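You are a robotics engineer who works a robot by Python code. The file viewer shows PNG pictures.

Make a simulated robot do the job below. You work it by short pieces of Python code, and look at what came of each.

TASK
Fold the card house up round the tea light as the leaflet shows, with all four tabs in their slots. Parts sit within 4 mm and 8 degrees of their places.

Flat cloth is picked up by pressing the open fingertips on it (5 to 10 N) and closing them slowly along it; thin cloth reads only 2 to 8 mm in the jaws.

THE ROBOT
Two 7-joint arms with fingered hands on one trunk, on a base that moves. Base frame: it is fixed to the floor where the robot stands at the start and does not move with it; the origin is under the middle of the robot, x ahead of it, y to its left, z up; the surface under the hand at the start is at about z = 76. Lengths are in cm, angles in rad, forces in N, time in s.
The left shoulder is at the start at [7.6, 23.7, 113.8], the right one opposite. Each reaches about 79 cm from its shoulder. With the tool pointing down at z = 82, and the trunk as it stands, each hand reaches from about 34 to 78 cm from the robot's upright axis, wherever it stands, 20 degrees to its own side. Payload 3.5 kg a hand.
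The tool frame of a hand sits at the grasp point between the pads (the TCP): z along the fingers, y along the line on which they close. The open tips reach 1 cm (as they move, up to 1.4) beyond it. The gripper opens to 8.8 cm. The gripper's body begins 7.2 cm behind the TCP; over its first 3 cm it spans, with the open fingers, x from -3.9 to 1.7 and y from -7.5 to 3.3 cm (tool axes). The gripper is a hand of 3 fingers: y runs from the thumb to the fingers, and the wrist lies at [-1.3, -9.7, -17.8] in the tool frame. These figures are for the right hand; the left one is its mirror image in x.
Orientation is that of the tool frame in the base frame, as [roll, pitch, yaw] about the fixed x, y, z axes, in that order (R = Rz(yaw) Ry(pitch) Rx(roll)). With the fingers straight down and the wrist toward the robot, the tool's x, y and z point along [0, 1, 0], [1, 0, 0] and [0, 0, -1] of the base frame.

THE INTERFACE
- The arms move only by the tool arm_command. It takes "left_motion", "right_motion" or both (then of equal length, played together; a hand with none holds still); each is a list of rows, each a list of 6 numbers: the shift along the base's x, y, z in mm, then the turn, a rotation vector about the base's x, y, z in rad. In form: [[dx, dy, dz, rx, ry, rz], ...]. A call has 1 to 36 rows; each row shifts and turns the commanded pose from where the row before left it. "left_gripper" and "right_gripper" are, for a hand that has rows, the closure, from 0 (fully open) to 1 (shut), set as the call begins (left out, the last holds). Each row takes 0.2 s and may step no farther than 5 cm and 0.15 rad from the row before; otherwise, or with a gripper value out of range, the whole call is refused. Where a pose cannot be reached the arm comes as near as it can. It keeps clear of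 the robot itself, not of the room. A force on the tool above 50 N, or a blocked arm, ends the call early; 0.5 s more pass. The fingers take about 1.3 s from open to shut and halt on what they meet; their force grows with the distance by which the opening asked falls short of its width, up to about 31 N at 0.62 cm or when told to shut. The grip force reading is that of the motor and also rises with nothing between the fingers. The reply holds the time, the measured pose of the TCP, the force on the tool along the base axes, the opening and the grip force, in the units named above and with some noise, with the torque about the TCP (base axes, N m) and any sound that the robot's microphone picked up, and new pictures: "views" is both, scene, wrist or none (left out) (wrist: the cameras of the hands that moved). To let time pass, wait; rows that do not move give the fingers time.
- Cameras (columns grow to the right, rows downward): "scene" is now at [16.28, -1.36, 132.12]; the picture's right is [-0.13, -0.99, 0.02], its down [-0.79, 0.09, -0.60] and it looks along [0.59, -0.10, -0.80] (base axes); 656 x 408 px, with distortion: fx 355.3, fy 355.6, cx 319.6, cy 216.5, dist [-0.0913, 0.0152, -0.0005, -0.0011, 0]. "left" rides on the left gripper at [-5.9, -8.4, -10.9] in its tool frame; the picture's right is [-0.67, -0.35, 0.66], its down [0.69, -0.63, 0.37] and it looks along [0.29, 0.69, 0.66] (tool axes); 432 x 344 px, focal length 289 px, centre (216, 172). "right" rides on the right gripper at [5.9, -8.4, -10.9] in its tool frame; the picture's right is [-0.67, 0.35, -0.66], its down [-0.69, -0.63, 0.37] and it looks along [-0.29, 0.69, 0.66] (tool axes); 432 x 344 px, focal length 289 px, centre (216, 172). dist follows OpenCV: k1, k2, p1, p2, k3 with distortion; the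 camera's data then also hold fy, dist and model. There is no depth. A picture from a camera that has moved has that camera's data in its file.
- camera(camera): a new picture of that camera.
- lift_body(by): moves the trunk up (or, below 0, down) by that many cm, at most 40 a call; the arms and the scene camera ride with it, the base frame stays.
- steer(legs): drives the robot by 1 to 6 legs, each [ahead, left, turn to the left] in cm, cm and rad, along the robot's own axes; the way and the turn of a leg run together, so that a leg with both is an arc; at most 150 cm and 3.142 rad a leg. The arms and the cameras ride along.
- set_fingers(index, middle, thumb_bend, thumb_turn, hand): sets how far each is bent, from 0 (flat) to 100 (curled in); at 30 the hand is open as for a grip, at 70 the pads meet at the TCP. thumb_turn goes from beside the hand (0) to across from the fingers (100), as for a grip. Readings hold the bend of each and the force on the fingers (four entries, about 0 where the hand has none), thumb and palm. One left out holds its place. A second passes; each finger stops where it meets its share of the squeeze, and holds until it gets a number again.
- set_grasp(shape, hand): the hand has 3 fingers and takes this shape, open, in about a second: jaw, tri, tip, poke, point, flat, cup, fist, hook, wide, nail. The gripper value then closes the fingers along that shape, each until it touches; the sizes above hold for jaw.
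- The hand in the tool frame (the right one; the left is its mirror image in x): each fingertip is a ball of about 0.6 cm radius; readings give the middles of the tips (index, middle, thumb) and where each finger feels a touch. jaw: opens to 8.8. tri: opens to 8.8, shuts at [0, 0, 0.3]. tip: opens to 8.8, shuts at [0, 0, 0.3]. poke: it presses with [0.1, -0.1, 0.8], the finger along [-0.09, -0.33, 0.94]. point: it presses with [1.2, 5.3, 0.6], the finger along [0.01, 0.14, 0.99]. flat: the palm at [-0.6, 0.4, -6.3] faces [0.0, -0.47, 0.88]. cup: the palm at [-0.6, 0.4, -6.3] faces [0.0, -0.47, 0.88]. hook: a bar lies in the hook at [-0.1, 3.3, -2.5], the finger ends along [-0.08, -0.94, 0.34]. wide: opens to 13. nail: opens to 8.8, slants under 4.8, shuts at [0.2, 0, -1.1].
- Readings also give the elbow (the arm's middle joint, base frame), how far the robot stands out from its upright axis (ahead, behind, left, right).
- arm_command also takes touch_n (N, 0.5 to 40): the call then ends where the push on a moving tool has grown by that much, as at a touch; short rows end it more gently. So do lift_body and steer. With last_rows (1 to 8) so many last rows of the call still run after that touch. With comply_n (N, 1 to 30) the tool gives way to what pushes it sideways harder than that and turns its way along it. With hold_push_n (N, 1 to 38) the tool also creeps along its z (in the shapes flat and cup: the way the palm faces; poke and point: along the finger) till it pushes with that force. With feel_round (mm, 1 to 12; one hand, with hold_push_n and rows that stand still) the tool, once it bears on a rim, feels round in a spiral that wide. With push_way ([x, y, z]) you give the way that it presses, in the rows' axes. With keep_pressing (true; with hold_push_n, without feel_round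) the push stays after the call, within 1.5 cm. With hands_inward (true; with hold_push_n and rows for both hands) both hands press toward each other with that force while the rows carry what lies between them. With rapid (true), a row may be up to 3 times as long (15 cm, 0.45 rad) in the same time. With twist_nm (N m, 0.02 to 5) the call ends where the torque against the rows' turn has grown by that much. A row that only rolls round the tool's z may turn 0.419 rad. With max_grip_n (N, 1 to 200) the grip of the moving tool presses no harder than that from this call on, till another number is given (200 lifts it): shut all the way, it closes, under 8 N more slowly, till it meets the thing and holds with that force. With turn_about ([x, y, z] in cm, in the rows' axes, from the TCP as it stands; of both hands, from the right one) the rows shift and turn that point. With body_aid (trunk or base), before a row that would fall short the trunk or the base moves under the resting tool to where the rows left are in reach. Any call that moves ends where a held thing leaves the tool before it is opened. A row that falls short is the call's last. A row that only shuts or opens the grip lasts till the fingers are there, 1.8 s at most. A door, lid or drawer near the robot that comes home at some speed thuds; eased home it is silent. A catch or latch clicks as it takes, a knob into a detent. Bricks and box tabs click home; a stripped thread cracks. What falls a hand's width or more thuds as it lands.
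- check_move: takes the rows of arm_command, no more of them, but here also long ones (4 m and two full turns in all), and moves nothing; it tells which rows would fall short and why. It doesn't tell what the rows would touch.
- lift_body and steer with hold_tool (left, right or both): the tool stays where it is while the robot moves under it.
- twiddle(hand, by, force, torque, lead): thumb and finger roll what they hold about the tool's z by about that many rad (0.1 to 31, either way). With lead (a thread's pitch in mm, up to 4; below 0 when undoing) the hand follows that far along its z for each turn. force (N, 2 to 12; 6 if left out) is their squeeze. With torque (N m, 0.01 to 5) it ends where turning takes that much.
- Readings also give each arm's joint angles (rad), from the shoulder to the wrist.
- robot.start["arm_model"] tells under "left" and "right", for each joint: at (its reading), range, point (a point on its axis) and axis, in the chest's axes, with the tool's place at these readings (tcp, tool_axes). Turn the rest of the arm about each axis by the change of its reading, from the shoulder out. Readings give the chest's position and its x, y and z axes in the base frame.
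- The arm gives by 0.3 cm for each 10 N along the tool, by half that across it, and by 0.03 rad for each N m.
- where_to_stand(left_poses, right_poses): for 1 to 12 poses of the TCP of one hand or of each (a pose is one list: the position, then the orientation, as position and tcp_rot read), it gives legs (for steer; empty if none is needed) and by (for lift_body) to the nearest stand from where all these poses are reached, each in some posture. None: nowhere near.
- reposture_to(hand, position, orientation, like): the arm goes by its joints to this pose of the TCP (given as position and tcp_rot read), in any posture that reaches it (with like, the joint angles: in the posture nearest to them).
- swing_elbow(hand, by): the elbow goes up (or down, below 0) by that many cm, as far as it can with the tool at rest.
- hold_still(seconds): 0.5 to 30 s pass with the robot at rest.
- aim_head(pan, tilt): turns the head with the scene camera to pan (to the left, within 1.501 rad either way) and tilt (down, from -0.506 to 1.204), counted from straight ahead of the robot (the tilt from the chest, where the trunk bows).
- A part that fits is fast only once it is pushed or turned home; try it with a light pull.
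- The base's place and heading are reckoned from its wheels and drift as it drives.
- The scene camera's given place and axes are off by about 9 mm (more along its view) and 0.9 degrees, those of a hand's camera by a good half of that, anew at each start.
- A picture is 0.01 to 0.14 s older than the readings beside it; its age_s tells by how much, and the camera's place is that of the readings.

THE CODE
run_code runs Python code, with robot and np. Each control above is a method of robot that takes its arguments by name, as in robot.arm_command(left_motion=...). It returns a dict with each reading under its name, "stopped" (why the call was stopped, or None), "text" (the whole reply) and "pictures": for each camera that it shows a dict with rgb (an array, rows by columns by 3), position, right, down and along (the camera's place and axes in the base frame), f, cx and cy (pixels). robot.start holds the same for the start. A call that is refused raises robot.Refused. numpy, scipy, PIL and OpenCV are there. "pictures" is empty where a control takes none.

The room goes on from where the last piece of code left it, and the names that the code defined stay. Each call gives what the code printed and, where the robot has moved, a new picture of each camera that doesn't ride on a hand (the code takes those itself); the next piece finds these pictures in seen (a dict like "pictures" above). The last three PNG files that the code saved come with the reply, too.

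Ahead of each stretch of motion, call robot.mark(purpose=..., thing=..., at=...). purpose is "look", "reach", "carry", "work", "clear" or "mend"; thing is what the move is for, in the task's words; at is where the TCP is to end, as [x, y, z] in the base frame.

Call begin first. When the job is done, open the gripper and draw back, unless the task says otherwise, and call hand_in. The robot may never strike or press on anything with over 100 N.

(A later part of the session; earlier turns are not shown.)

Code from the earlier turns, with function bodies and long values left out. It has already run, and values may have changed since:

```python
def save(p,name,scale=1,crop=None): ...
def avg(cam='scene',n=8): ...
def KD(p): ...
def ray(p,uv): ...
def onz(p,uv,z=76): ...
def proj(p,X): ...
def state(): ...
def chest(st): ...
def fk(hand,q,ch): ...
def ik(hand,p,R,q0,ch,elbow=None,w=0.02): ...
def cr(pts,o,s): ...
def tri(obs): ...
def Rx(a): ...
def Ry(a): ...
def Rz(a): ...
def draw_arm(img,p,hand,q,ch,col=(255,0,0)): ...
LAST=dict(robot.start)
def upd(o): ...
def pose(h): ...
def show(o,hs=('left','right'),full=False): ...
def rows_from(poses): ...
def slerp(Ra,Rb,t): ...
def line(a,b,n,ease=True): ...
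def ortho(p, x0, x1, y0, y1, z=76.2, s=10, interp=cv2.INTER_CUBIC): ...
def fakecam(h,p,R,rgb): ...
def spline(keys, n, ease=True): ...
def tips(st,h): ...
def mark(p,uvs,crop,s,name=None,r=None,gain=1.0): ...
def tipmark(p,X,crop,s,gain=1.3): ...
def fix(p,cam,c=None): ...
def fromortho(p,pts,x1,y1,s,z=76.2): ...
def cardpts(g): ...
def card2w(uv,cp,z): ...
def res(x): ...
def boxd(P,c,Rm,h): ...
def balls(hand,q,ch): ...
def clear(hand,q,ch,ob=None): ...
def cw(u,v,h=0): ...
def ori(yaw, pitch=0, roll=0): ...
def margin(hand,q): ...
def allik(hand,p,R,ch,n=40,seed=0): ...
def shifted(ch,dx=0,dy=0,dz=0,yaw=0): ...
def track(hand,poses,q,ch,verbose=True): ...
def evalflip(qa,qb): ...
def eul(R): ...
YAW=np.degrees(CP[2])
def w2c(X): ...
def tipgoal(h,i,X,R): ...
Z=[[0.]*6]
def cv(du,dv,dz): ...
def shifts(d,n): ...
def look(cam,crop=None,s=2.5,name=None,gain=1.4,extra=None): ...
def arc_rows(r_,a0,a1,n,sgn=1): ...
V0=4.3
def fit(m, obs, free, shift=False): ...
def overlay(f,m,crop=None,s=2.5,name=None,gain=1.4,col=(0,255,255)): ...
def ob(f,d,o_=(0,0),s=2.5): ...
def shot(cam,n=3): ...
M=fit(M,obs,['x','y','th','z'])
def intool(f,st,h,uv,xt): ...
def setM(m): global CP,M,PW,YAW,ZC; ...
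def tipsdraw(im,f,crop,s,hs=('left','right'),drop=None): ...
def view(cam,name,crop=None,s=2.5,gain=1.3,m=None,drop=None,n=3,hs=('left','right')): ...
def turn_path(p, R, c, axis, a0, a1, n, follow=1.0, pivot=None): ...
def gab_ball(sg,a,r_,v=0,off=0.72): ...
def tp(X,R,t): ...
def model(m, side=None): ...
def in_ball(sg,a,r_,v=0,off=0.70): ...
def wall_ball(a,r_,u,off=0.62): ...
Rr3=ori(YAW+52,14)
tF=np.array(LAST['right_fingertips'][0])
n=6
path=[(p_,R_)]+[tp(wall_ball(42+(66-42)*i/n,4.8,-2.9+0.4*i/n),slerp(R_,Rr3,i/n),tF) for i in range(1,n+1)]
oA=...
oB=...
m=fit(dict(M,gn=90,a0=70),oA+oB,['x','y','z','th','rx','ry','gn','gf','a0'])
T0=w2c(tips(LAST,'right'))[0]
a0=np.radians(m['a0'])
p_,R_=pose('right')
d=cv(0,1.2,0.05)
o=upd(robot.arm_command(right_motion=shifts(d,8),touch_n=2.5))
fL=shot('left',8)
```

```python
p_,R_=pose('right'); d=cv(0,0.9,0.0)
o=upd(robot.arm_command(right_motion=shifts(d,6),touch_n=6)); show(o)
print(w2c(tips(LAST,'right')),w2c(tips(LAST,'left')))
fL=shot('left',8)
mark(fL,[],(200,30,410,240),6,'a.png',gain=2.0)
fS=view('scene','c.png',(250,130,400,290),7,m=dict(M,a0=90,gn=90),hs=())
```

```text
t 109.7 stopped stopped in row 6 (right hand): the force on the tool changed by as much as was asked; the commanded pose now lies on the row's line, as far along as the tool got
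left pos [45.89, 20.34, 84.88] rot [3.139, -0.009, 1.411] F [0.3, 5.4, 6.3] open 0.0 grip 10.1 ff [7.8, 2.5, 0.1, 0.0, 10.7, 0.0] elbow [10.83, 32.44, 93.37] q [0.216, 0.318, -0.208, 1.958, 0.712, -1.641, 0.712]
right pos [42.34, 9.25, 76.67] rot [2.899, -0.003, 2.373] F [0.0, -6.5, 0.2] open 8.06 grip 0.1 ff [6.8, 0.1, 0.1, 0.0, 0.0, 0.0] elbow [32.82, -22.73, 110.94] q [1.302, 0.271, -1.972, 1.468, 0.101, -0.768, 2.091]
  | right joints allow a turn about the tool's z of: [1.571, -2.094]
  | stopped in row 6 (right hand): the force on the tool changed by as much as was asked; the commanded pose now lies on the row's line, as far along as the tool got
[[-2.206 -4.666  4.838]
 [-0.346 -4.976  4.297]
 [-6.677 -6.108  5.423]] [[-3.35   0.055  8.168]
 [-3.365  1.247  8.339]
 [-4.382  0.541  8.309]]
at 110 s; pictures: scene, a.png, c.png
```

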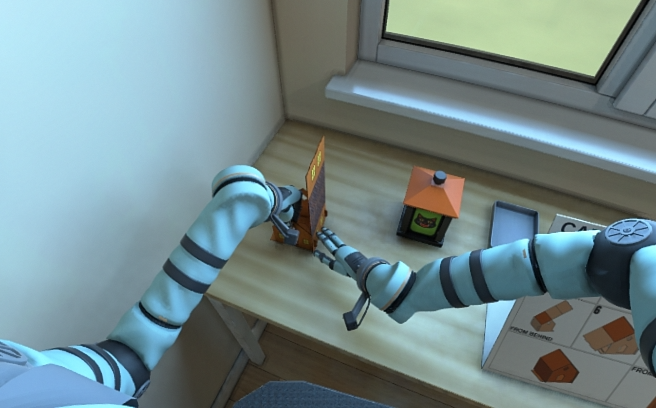

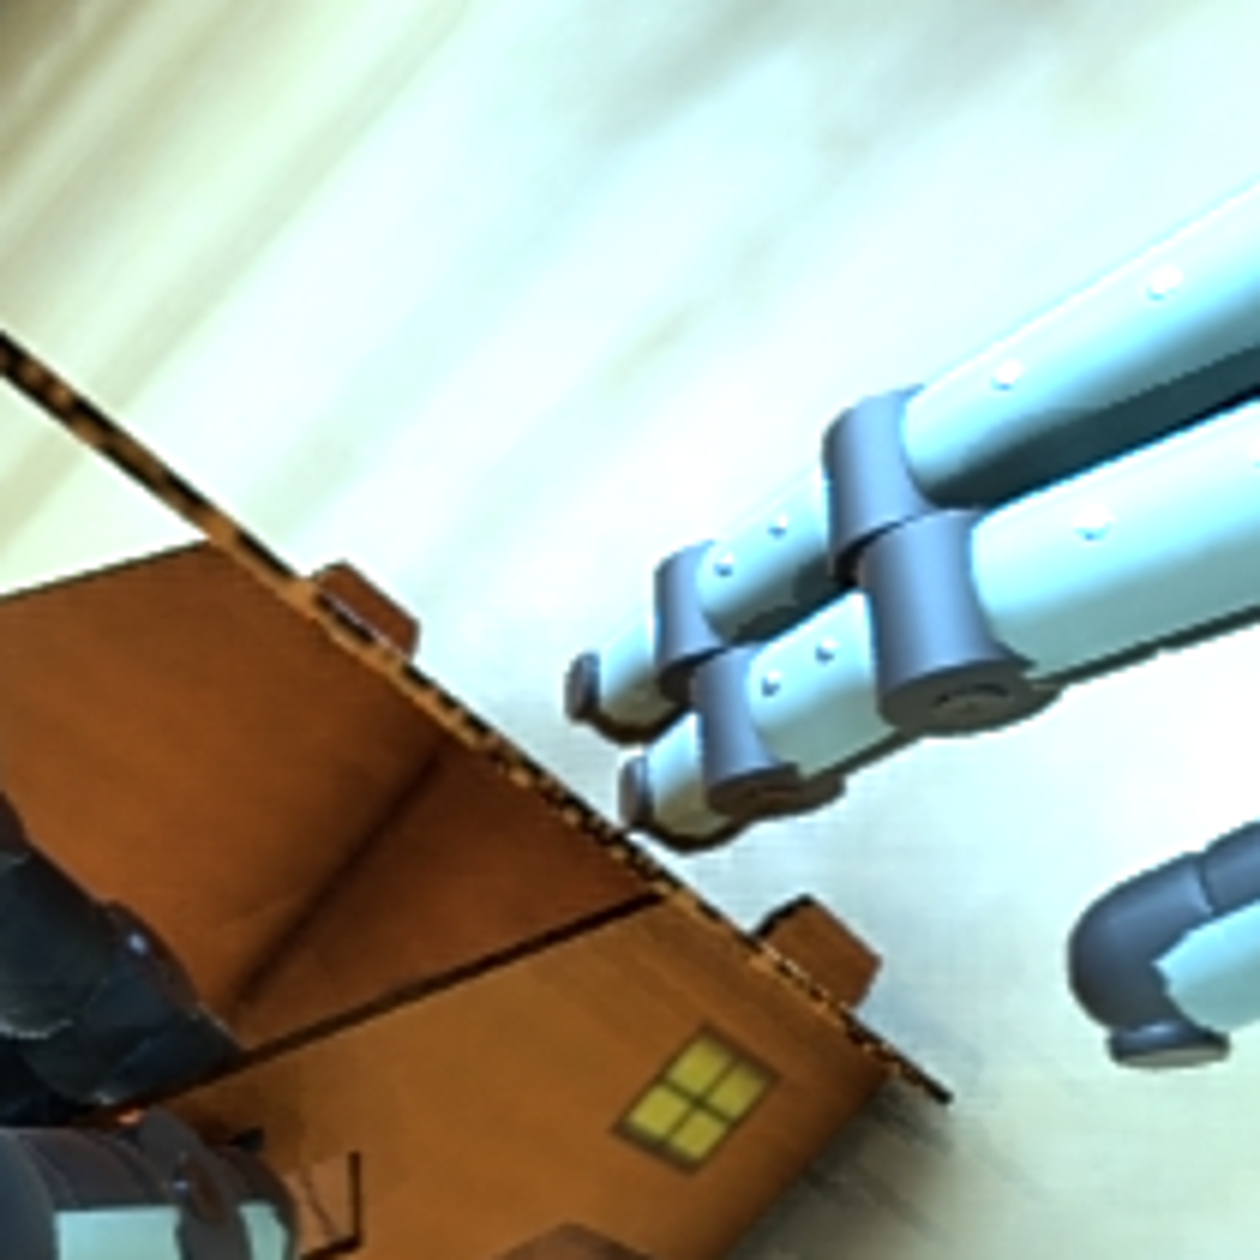

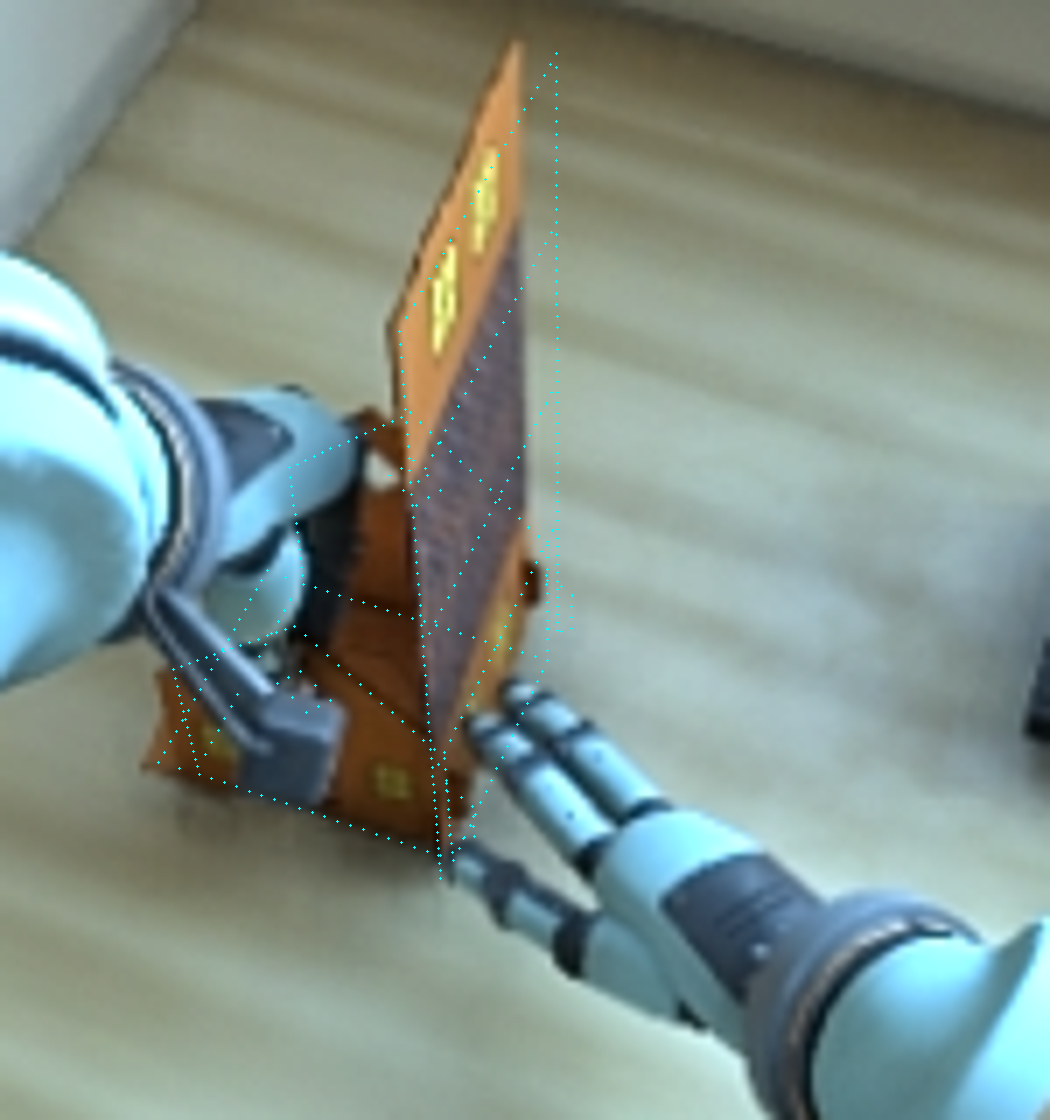

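```python
print([k for k in o.keys()])
p_,R_=pose('right'); d=cv(-0.2,-1.2,0.0)
robot.mark(purpose='clear',thing='side wall of the card house',at=list(p_+d))
o=upd(robot.arm_command(right_motion=shifts(d,4))); show(o)
print(w2c(tips(LAST,'right')),w2c(tips(LAST,'left')))
fL=shot('left',8)
mark(fL,[],(200,30,410,240),6,'a.png',gain=2.0)
fS=view('scene','c.png',(250,130,400,290),7,m=dict(M,a0=90,gn=90),hs=())
```

```text
['stopped', 'text', 't', 'left_position', 'left_tcp_rot', 'left_wrist_force', 'left_still pressing with', 'left_torque', 'left_opening', 'left_grasp_force', 'left_shape', 'left_bend', 'left_finger forces', 'left_fingertips', 'left_touch', 'left_joint angles', 'left_elbow', 'right_position', 'right_tcp_rot', 'right_wrist_force', 'right_torque', 'right_opening', 'right_grasp_force', 'right_shape', 'right_bend', 'right_finger forces', 'right_fingertips', 'right_touch', 'right_joint angles', 'right_elbow', "right joints allow a turn about the tool's z of", 'trunk travel left (down, up)', 'robot x, y, heading', 'stands out', 'chest position', 'chest axes', 'head pan, tilt', 'stopped in row 6 (right hand)', 'pictures']
t 111.0 stopped None
left pos [45.9, 20.31, 84.87] rot [3.138, -0.007, 1.411] F [0.0, 2.2, 6.3] open 0.0 grip 9.7 ff [7.7, 2.8, 0.0, 0.1, 10.4, 0.0] elbow [10.91, 32.41, 93.24] q [0.218, 0.318, -0.208, 1.958, 0.712, -1.641, 0.712]
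right pos [41.96, 8.38, 76.57] rot [2.899, 0.003, 2.383] F [1.3, -0.7, -0.4] open 8.06 grip 0.0 ff [0.2, 0.1, 0.1, 0.0, 0.0, 0.0] elbow [33.25, -23.81, 111.14] q [1.295, 0.304, -1.974, 1.508, 0.084, -0.777, 2.086]
  | right joints allow a turn about the tool's z of: [1.571, -2.269]
[[-2.966 -5.385  4.359]
 [-0.72  -5.806  4.203]
 [-7.044 -6.996  5.303]] [[-3.337  0.025  8.159]
 [-3.352  1.218  8.327]
 [-4.369  0.511  8.298]]
at 111 s; pictures: scene, a.png, c.png
```

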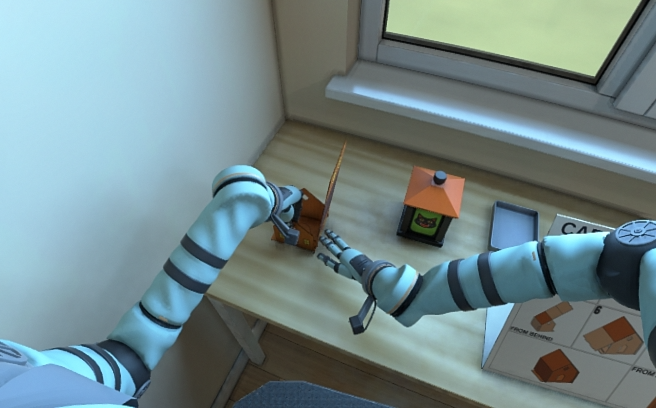

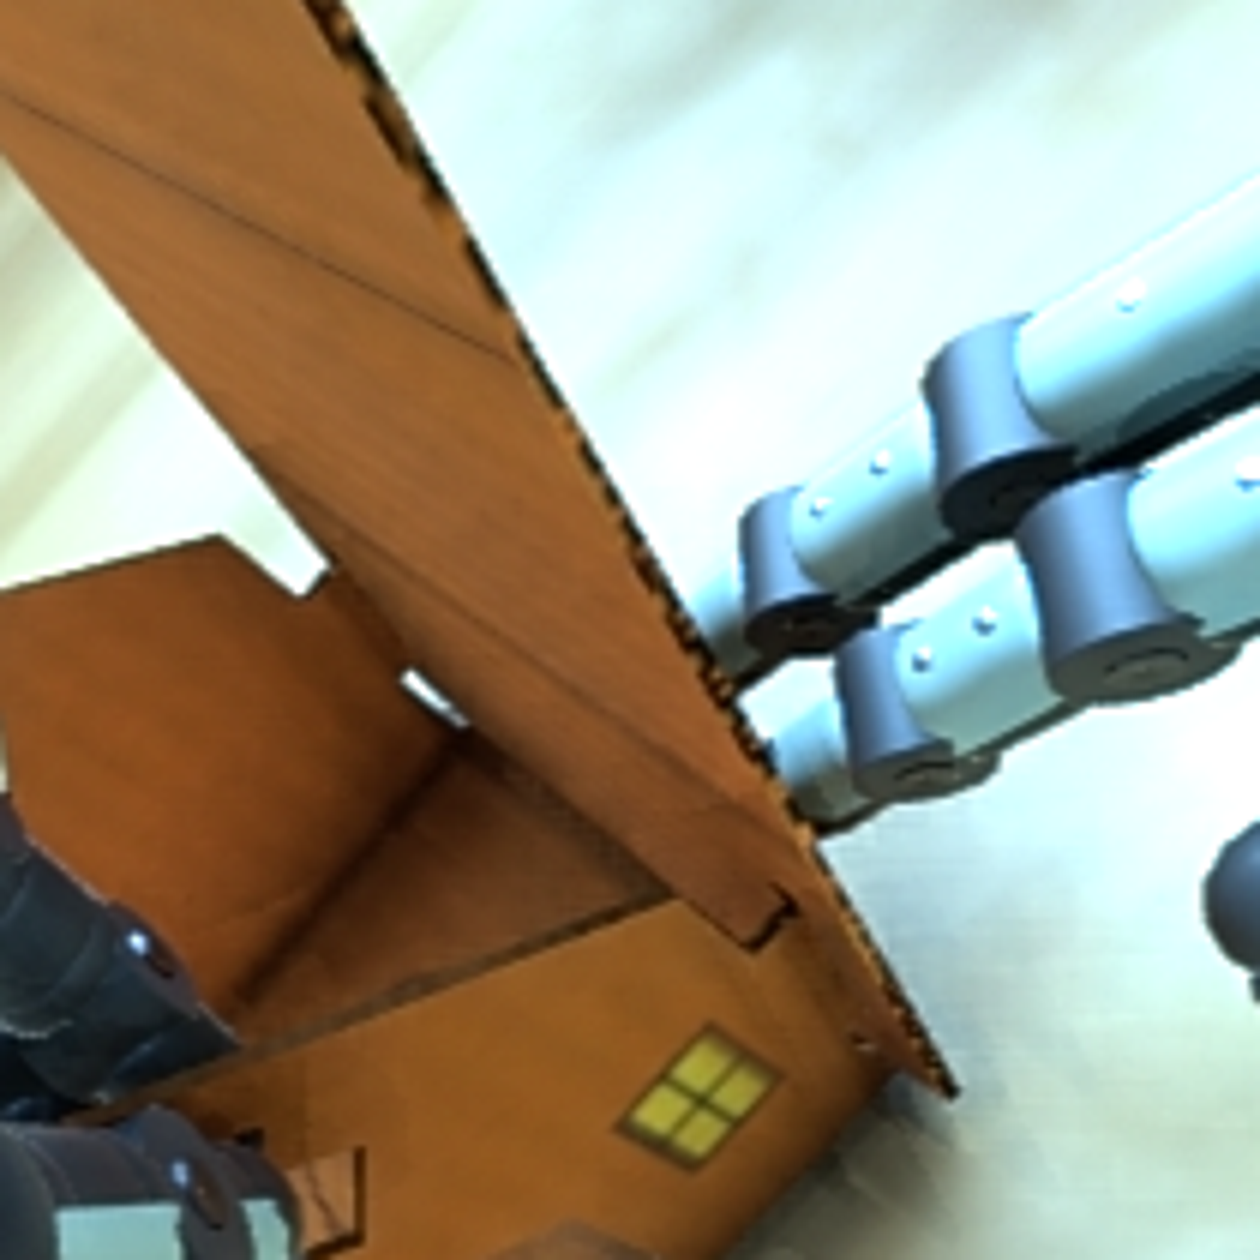

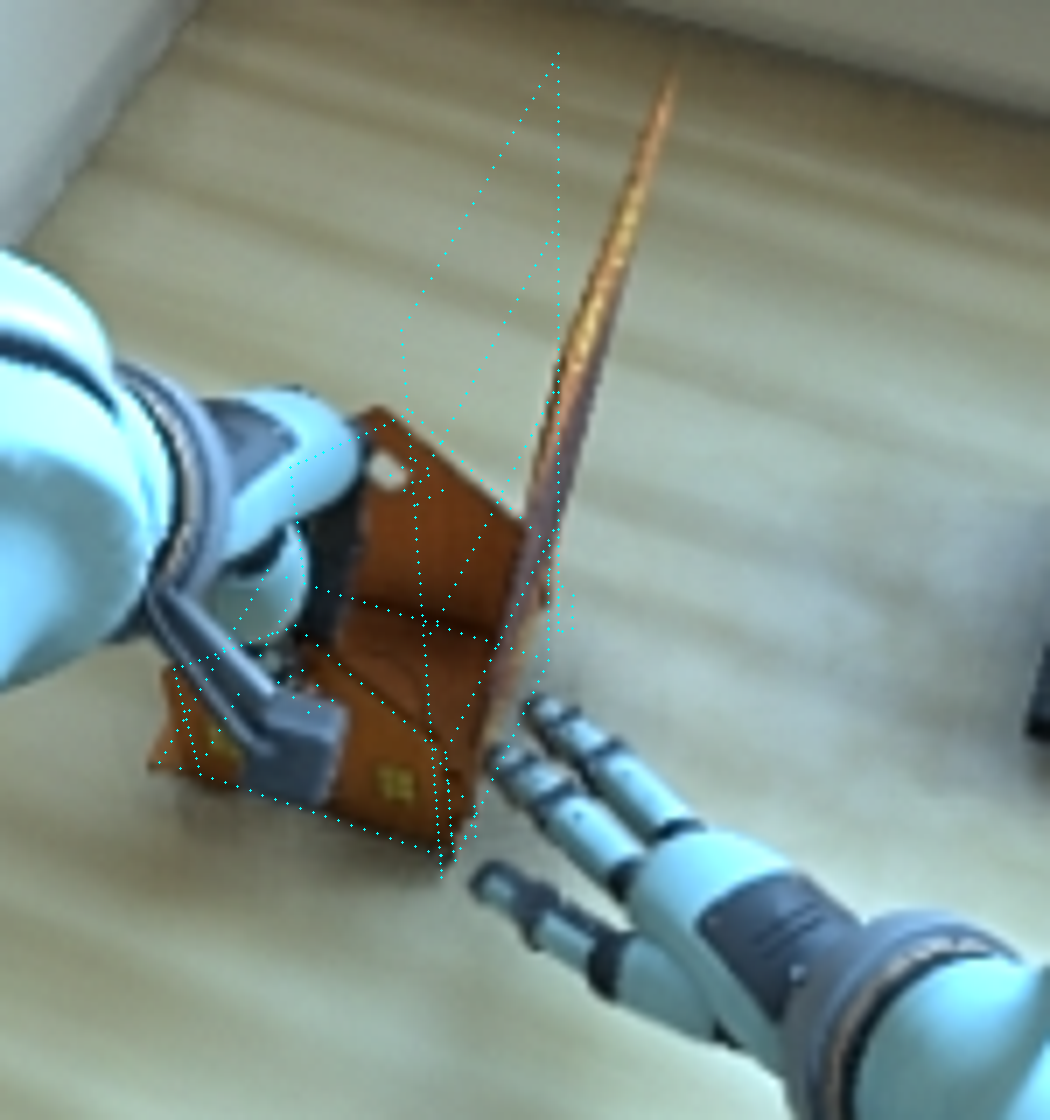

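```python
def strip_pts(fS,d,o_,s): return ob(fS,d,o_,s)
oL=ob(fL,dict(feR=(218,541),fT5=(299,604),fT0=(400,683),hfR=(464,728),sn=(948,1096),neR=(676,903),nT5=(752,950),c2n=(512,358),c1n=(797,838)),(200,30),6)
oS=ob(fS,dict(ef=(678,62),ft=(380,405),fln=(150,768),sn=(446,866)),(250,130),7)
m=fit(dict(M,a0=80,gn=90,gf=90),oL+oS,['x','y','th','a0']); setM(m)
p_,R_=pose('right'); print(w2c(tips(LAST,'right')))
d=cv(0.1,1.3,0.0)
robot.mark(purpose='work',thing='side wall onto the gable tabs',at=list(p_+d*0.8))
o=upd(robot.arm_command(right_motion=shifts(d,7),touch_n=3)); show(o,('right',)); print(w2c(tips(LAST,'right')))
for i in range(3):
    o=upd(robot.hold_still(seconds=6)); print(o['right_finger forces'],o.get('right_mean force'),w2c(tips(LAST,'right'))[0])
fL=shot('left',4)
mark(fL,[],(200,30,410,240),5,'a.png',gain=2.0);
```

```text
{'x': 49.87, 'y': 20.2, 'th': -0.13, 'a0': 81.01} res [ 1.8  0.8  1.5  0.8  1.6  1.1  1.4  1.9 -0.6  0.7 -1.  -2.6 -0.8 -0.1 -0.7 -1.4 -0.1  1.2 -0.5  0.3 -0.  -0.5 -0.4 -0.1 -0.2 -1. ]
[[-3.721 -5.717  4.359]
 [-1.523 -6.347  4.203]
 [-7.931 -6.94   5.303]]
t 113.0 stopped stopped in row 7 (right hand): the force on the tool changed by as much as was asked; the commanded pose now lies on the row's line, as far along as the tool got
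right pos [42.05, 9.07, 76.68] rot [2.898, 0.001, 2.382] F [0.0, -0.5, -0.1] open 8.06 grip 0.0 ff [1.1, 0.0, 0.1, 0.0, 0.1, 0.1] elbow [33.29, -23.36, 110.86] q [1.295, 0.283, -1.965, 1.487, 0.099, -0.775, 2.073]
  | right joints allow a turn about the tool's z of: [1.571, -2.094]
  | stopped in row 7 (right hand): the force on the tool changed by as much as was asked; the commanded pose now lies on the row's line, as far along as the tool got
[[-3.354 -5.265  4.268]
 [-1.426 -5.672  4.319]
 [-7.833 -6.261  5.423]]
[3.5, 0.0, 0.1, 0.1, 0.0, 0.0] [-0.31, -2.53, -0.59] [-3.523 -5.146  4.224]
[4.2, 0.1, 0.0, 0.0, 0.1, 0.0] [-0.16, -3.07, -0.26] [-3.566 -5.229  4.504]
[3.4, 0.1, 0.0, 0.0, 0.1, 0.0] [-0.54, -3.48, 0.38] [-3.543 -5.218  4.327]
at 131 s; pictures: scene, a.png
```

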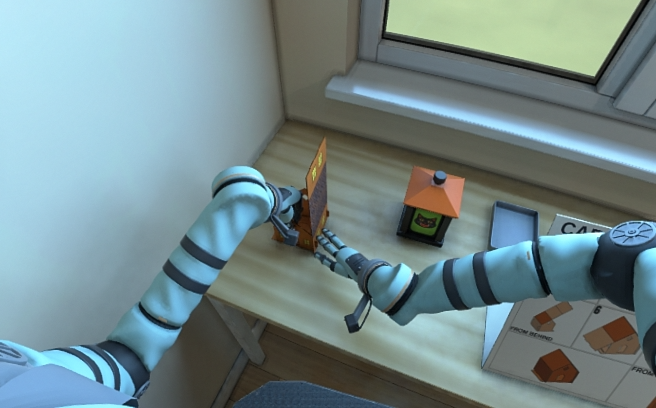

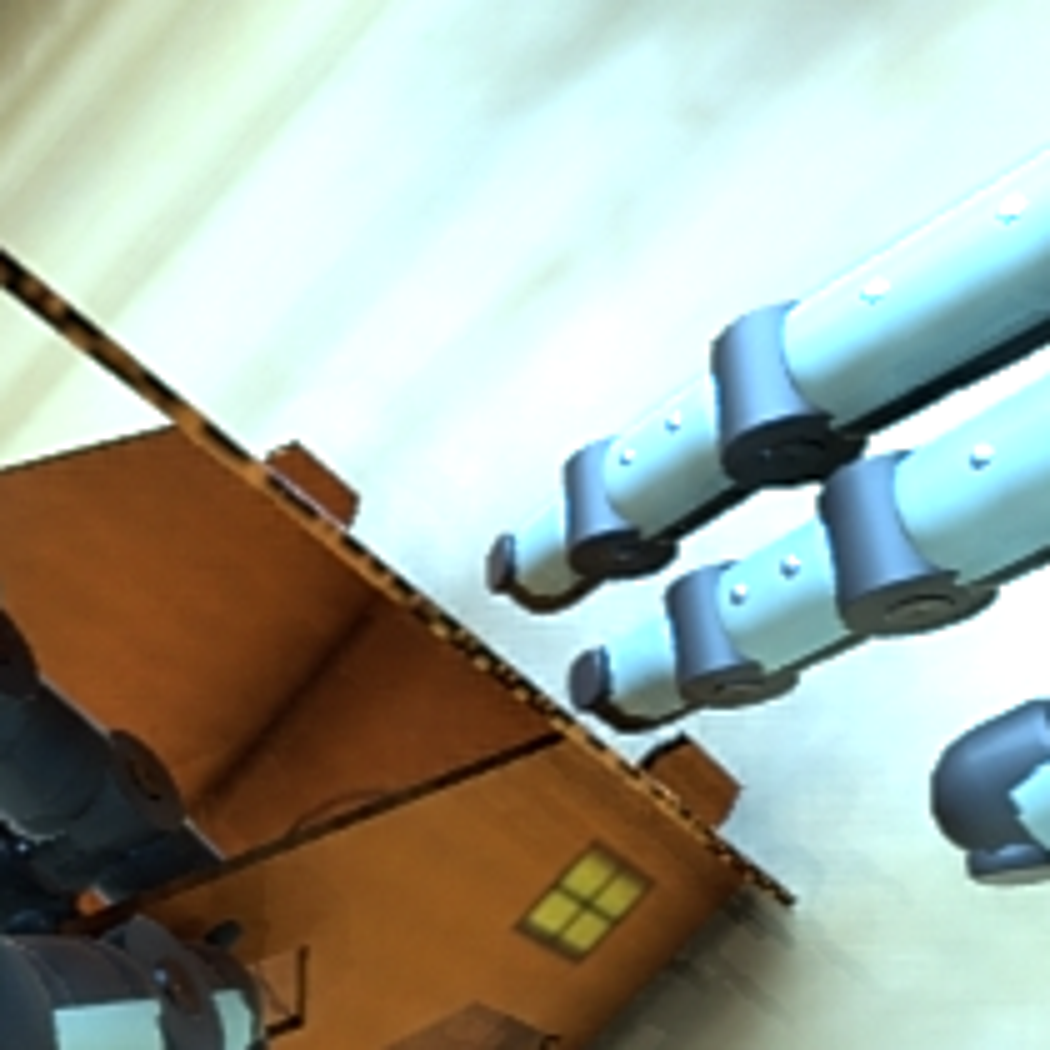

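```python
p_,R_=pose('right'); d=cv(0,-1.4,0.0)
robot.mark(purpose='clear',thing='side wall of the card house',at=list(p_+d))
o=upd(robot.arm_command(right_motion=shifts(d,7))); show(o)
print(w2c(tips(LAST,'right')),w2c(tips(LAST,'left')),o['right_touch'])
fL=shot('left',8)
mark(fL,[],(200,30,410,240),6,'a.png',gain=2.0)
fS=view('scene','c.png',(250,130,400,290),7,m=dict(M,a0=80,gn=90),hs=())
```

```text
t 132.9 stopped None
left pos [45.89, 20.21, 84.77] rot [3.138, -0.004, 1.41] F [-0.4, 0.5, 6.9] open 0.0 grip 10.2 ff [8.6, 1.9, 0.0, 0.0, 10.6, 0.1] elbow [11.02, 32.57, 93.63] q [0.215, 0.318, -0.209, 1.958, 0.71, -1.635, 0.71]
right pos [41.9, 7.62, 76.72] rot [2.898, 0.002, 2.381] F [1.3, -0.2, -0.3] open 8.06 grip 0.1 ff [0.0, 0.0, 0.0, 0.0, 0.0, 0.1] elbow [33.06, -24.78, 110.85] q [1.285, 0.325, -1.963, 1.522, 0.075, -0.773, 2.07]
  | right joints allow a turn about the tool's z of: [1.571, -2.443]
Traceback (most recent call last):
  File "code77", line 5, in <module>
    print(w2c(tips(LAST,'right')),w2c(tips(LAST,'left')),o['right_touch'])
                                                         ~^^^^^^^^^^^^^^^
KeyError: 'right_touch'
at 133 s; pictures: scene
```

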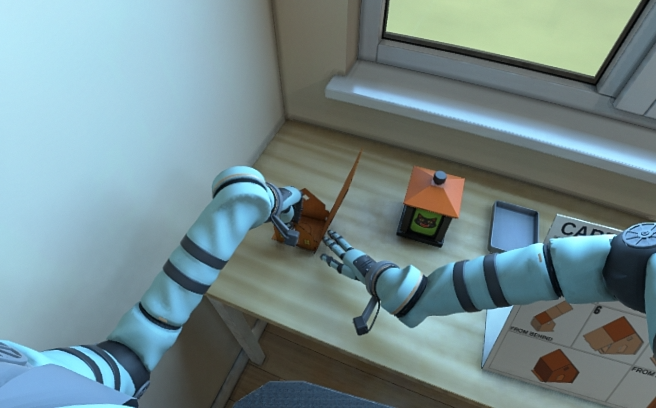

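```python
print(w2c(tips(LAST,'right')),w2c(tips(LAST,'left')))
fL=shot('left',8)
mark(fL,[],(200,30,410,240),6,'a.png',gain=2.0)
fS=view('scene','c.png',(250,130,400,290),7,m=dict(M,a0=73,gn=90),hs=('right',))
```

```text
[[-3.665 -6.661  4.443]
 [-1.57  -7.126  4.36 ]
 [-7.979 -7.707  5.459]] [[-3.621 -0.506  8.21 ]
 [-3.426  0.84   8.225]
 [-4.519 -0.039  8.318]]
at 133 s; pictures: a.png, c.png
```

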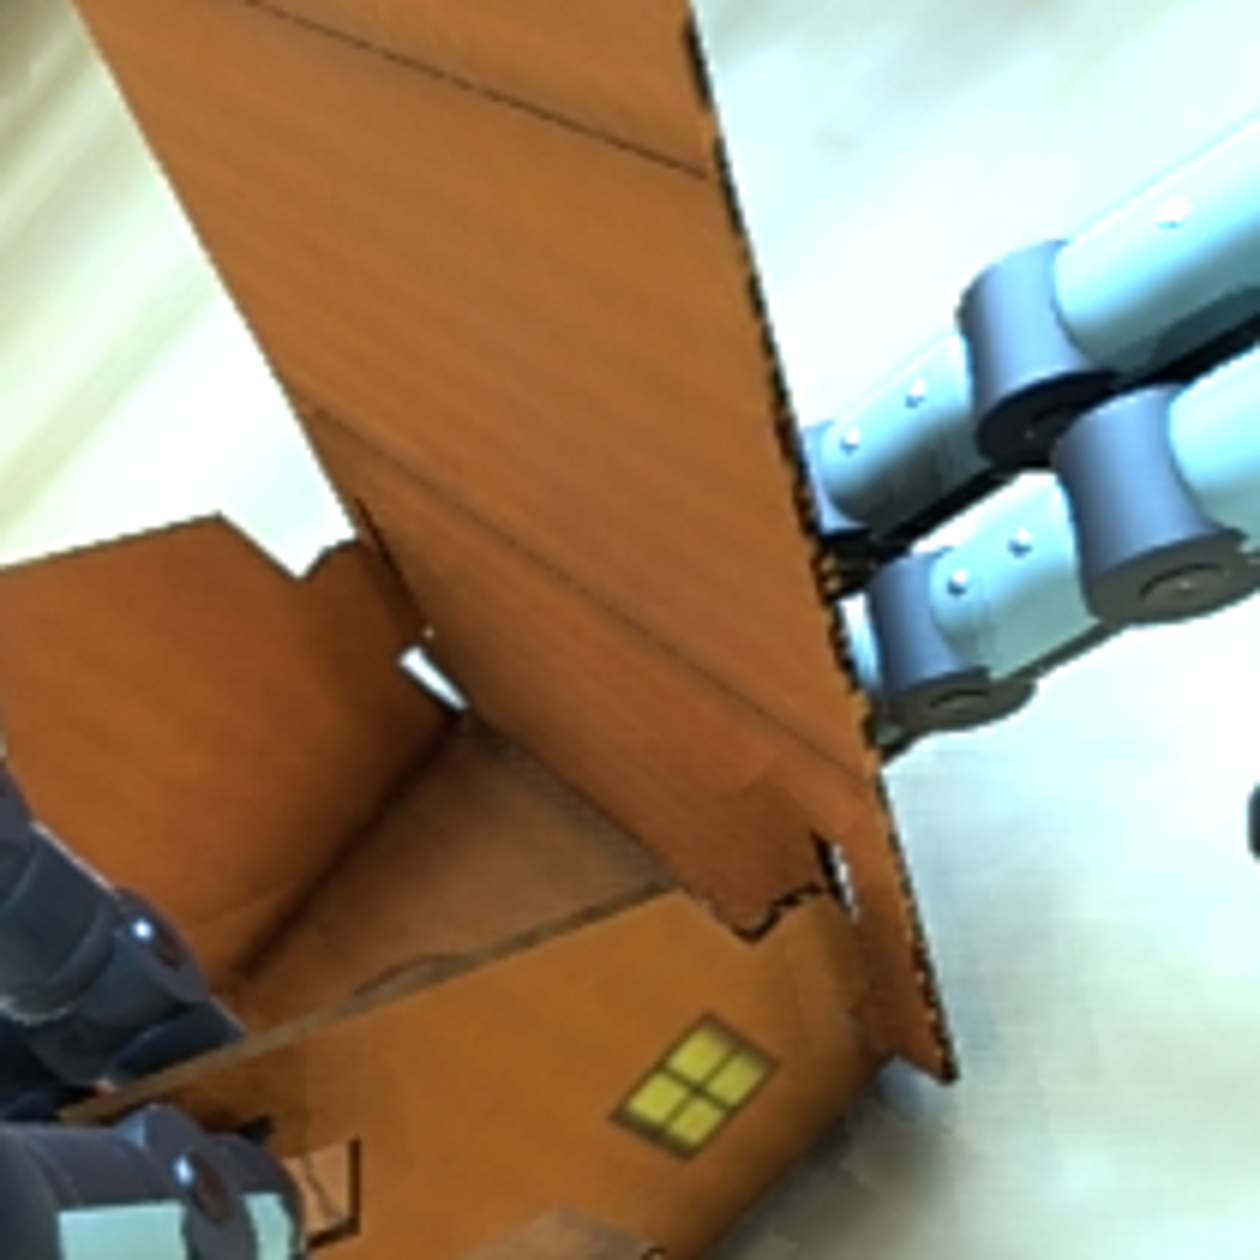

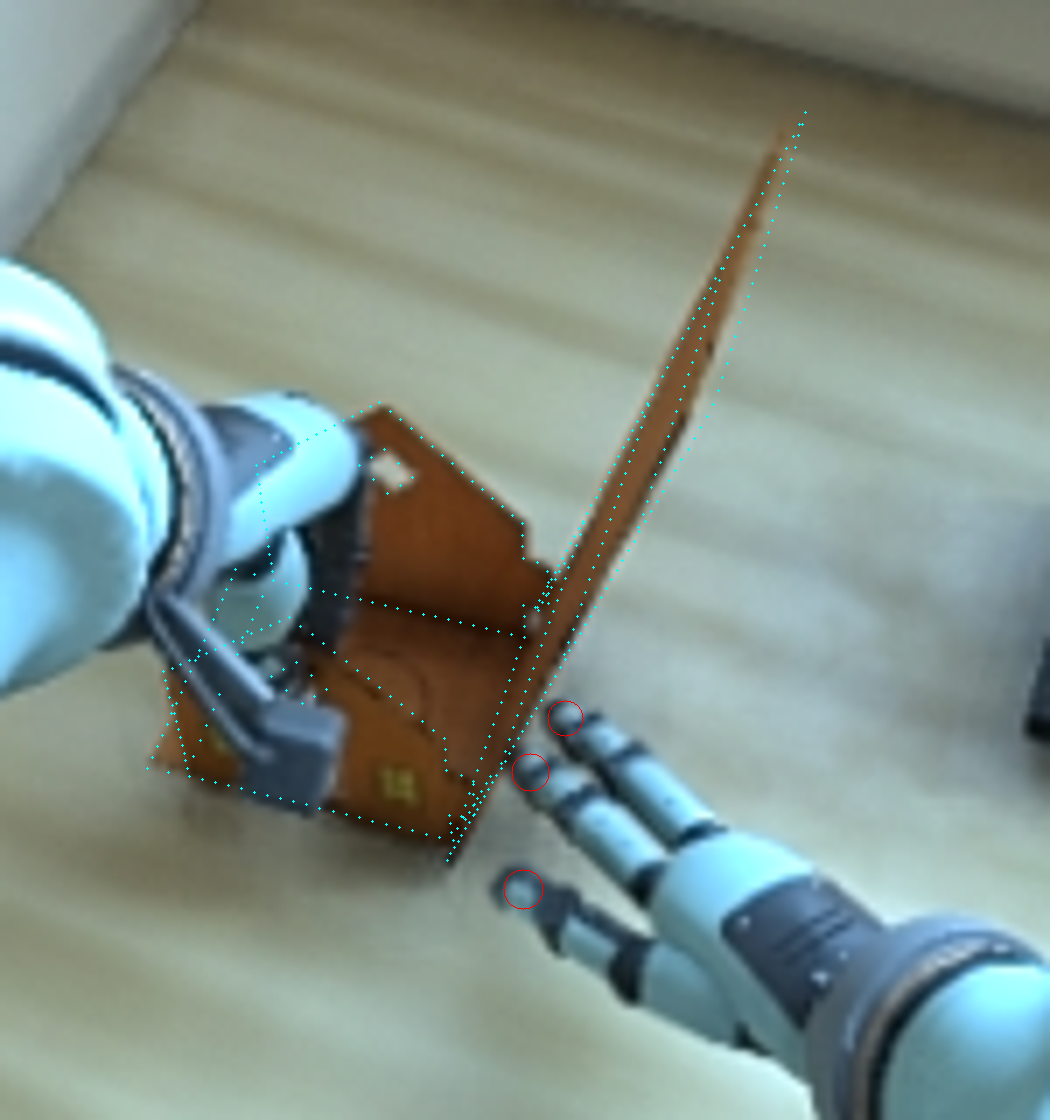

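```python
p_,R_=pose('right'); d=cv(0.25,1.3,0.0)
robot.mark(purpose='work',thing='side wall onto the gable tabs',at=list(p_+d))
o=upd(robot.arm_command(left_motion=Z*2,hold_push_n=2.5,push_way=[0,0,-1],keep_pressing=True)); show(o,('left',))
o=upd(robot.arm_command(right_motion=shifts(d*0.7,3)+shifts(d*0.3,3),touch_n=4)); show(o,('right',)); print(w2c(tips(LAST,'right')))
fL0=shot('left',2)
for i in range(2):
    o=upd(robot.hold_still(seconds=20)); print(o['right_finger forces'],o.get('right_mean force'),w2c(tips(LAST,'right'))[0],o['left_position'])
fL=shot('left',4)
save(np.hstack([mark(fL0,[],(200,30,410,240),3.5,gain=2.0),mark(fL,[],(200,30,410,240),3.5,gain=2.0)]),'a.png')
```

```text
t 133.6 stopped None
left pos [45.73, 20.13, 84.9] rot [3.139, -0.004, 1.412] F [0.4, 1.4, 3.8] open 0.0 grip 10.1 ff [8.1, 2.1, 0.1, 0.0, 10.1, 0.0] elbow [10.7, 32.12, 93.32] q [0.215, 0.316, -0.209, 1.962, 0.71, -1.641, 0.714]
  | left joints allow a turn about the tool's z of: [4.887, -0.873]
t 135.3 stopped None
right pos [42.47, 8.87, 76.72] rot [2.899, 0.0, 2.381] F [-0.1, 0.1, 0.3] open 0.0 grip 0.0 ff [0.7, 0.0, 0.0, 0.0, 0.1, 0.1] elbow [33.19, -23.59, 110.66] q [1.286, 0.29, -1.953, 1.48, 0.094, -0.763, 2.056]
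  | right joints allow a turn about the tool's z of: [1.571, -2.094]
[[-3.038 -5.402  4.304]
 [-0.995 -5.877  4.35 ]
 [-7.401 -6.459  5.463]]
[2.0, 0.0, 0.1, 0.0, 0.0, 0.0] [-0.2, -1.83, -0.08] [-3.12  -5.301  4.499] [45.72, 20.14, 84.9]
[1.8, 0.1, 0.0, 0.0, 0.1, 0.0] [-0.2, -2.19, -0.03] [-3.024 -5.409  4.145] [45.74, 20.13, 84.89]
at 175 s; pictures: scene, a.png
```

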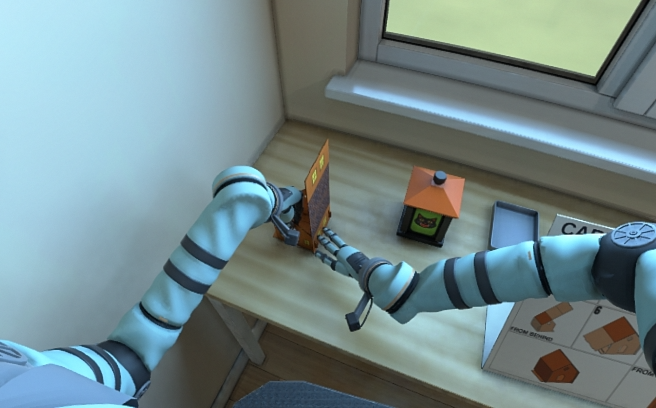

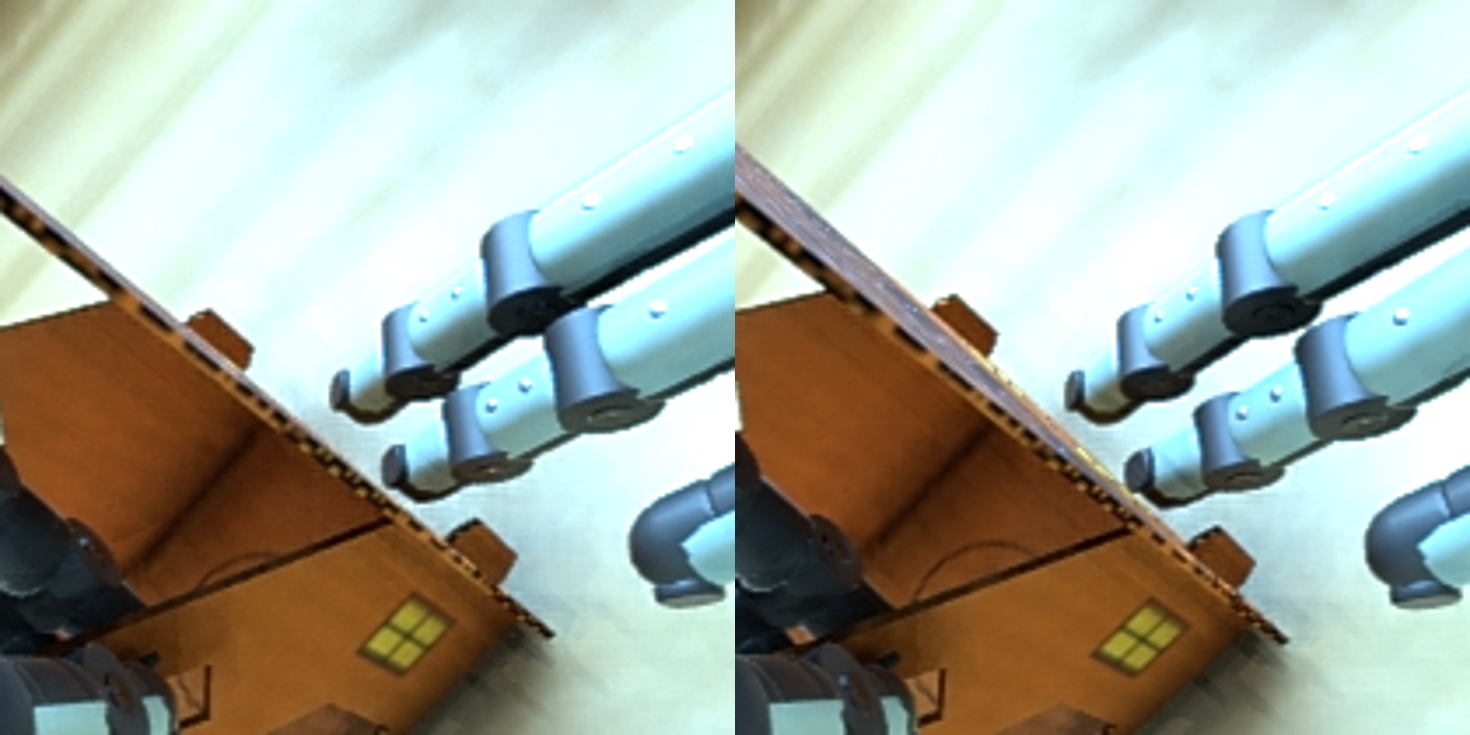

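```python
p_,R_=pose('right'); d=cv(0,-1.4,0.0)
robot.mark(purpose='clear',thing='side wall of the card house',at=list(p_+d))
o=upd(robot.arm_command(right_motion=shifts(d,7))); show(o)
print(w2c(tips(LAST,'right')),w2c(tips(LAST,'left')),o.get('right_touch'))
fL=shot('left',8)
mark(fL,[],(200,30,410,240),6,'a.png',gain=2.0)
fS=view('scene','c.png',(250,130,400,290),7,m=dict(M,a0=90,gn=90),hs=('right',))
```

```text
t 177.1 stopped None
left pos [45.73, 20.27, 84.71] rot [-3.141, -0.006, 1.411] F [-0.8, -0.6, 2.4] open 0.0 grip 9.9 ff [6.8, 2.2, 0.0, 0.1, 8.9, 0.0] elbow [10.56, 32.44, 93.48] q [0.213, 0.318, -0.211, 1.955, 0.709, -1.632, 0.71]
right pos [42.25, 7.59, 76.78] rot [2.898, 0.002, 2.384] F [-0.2, -1.1, 0.1] open 8.03 grip 0.1 ff [0.2, 0.0, 0.0, 0.0, 0.1, 0.0] elbow [33.1, -24.66, 111.02] q [1.288, 0.328, -1.965, 1.515, 0.07, -0.763, 2.072]
  | right joints allow a turn about the tool's z of: [1.571, -2.269]
[[-3.223 -6.561  4.522]
 [-1.237 -7.136  4.42 ]
 [-7.644 -7.737  5.519]] [[-3.95  -0.357  8.148]
 [-3.74   0.905  8.165]
 [-4.489  0.011  8.31 ]] None
at 177 s; pictures: scene, a.png, c.png
```

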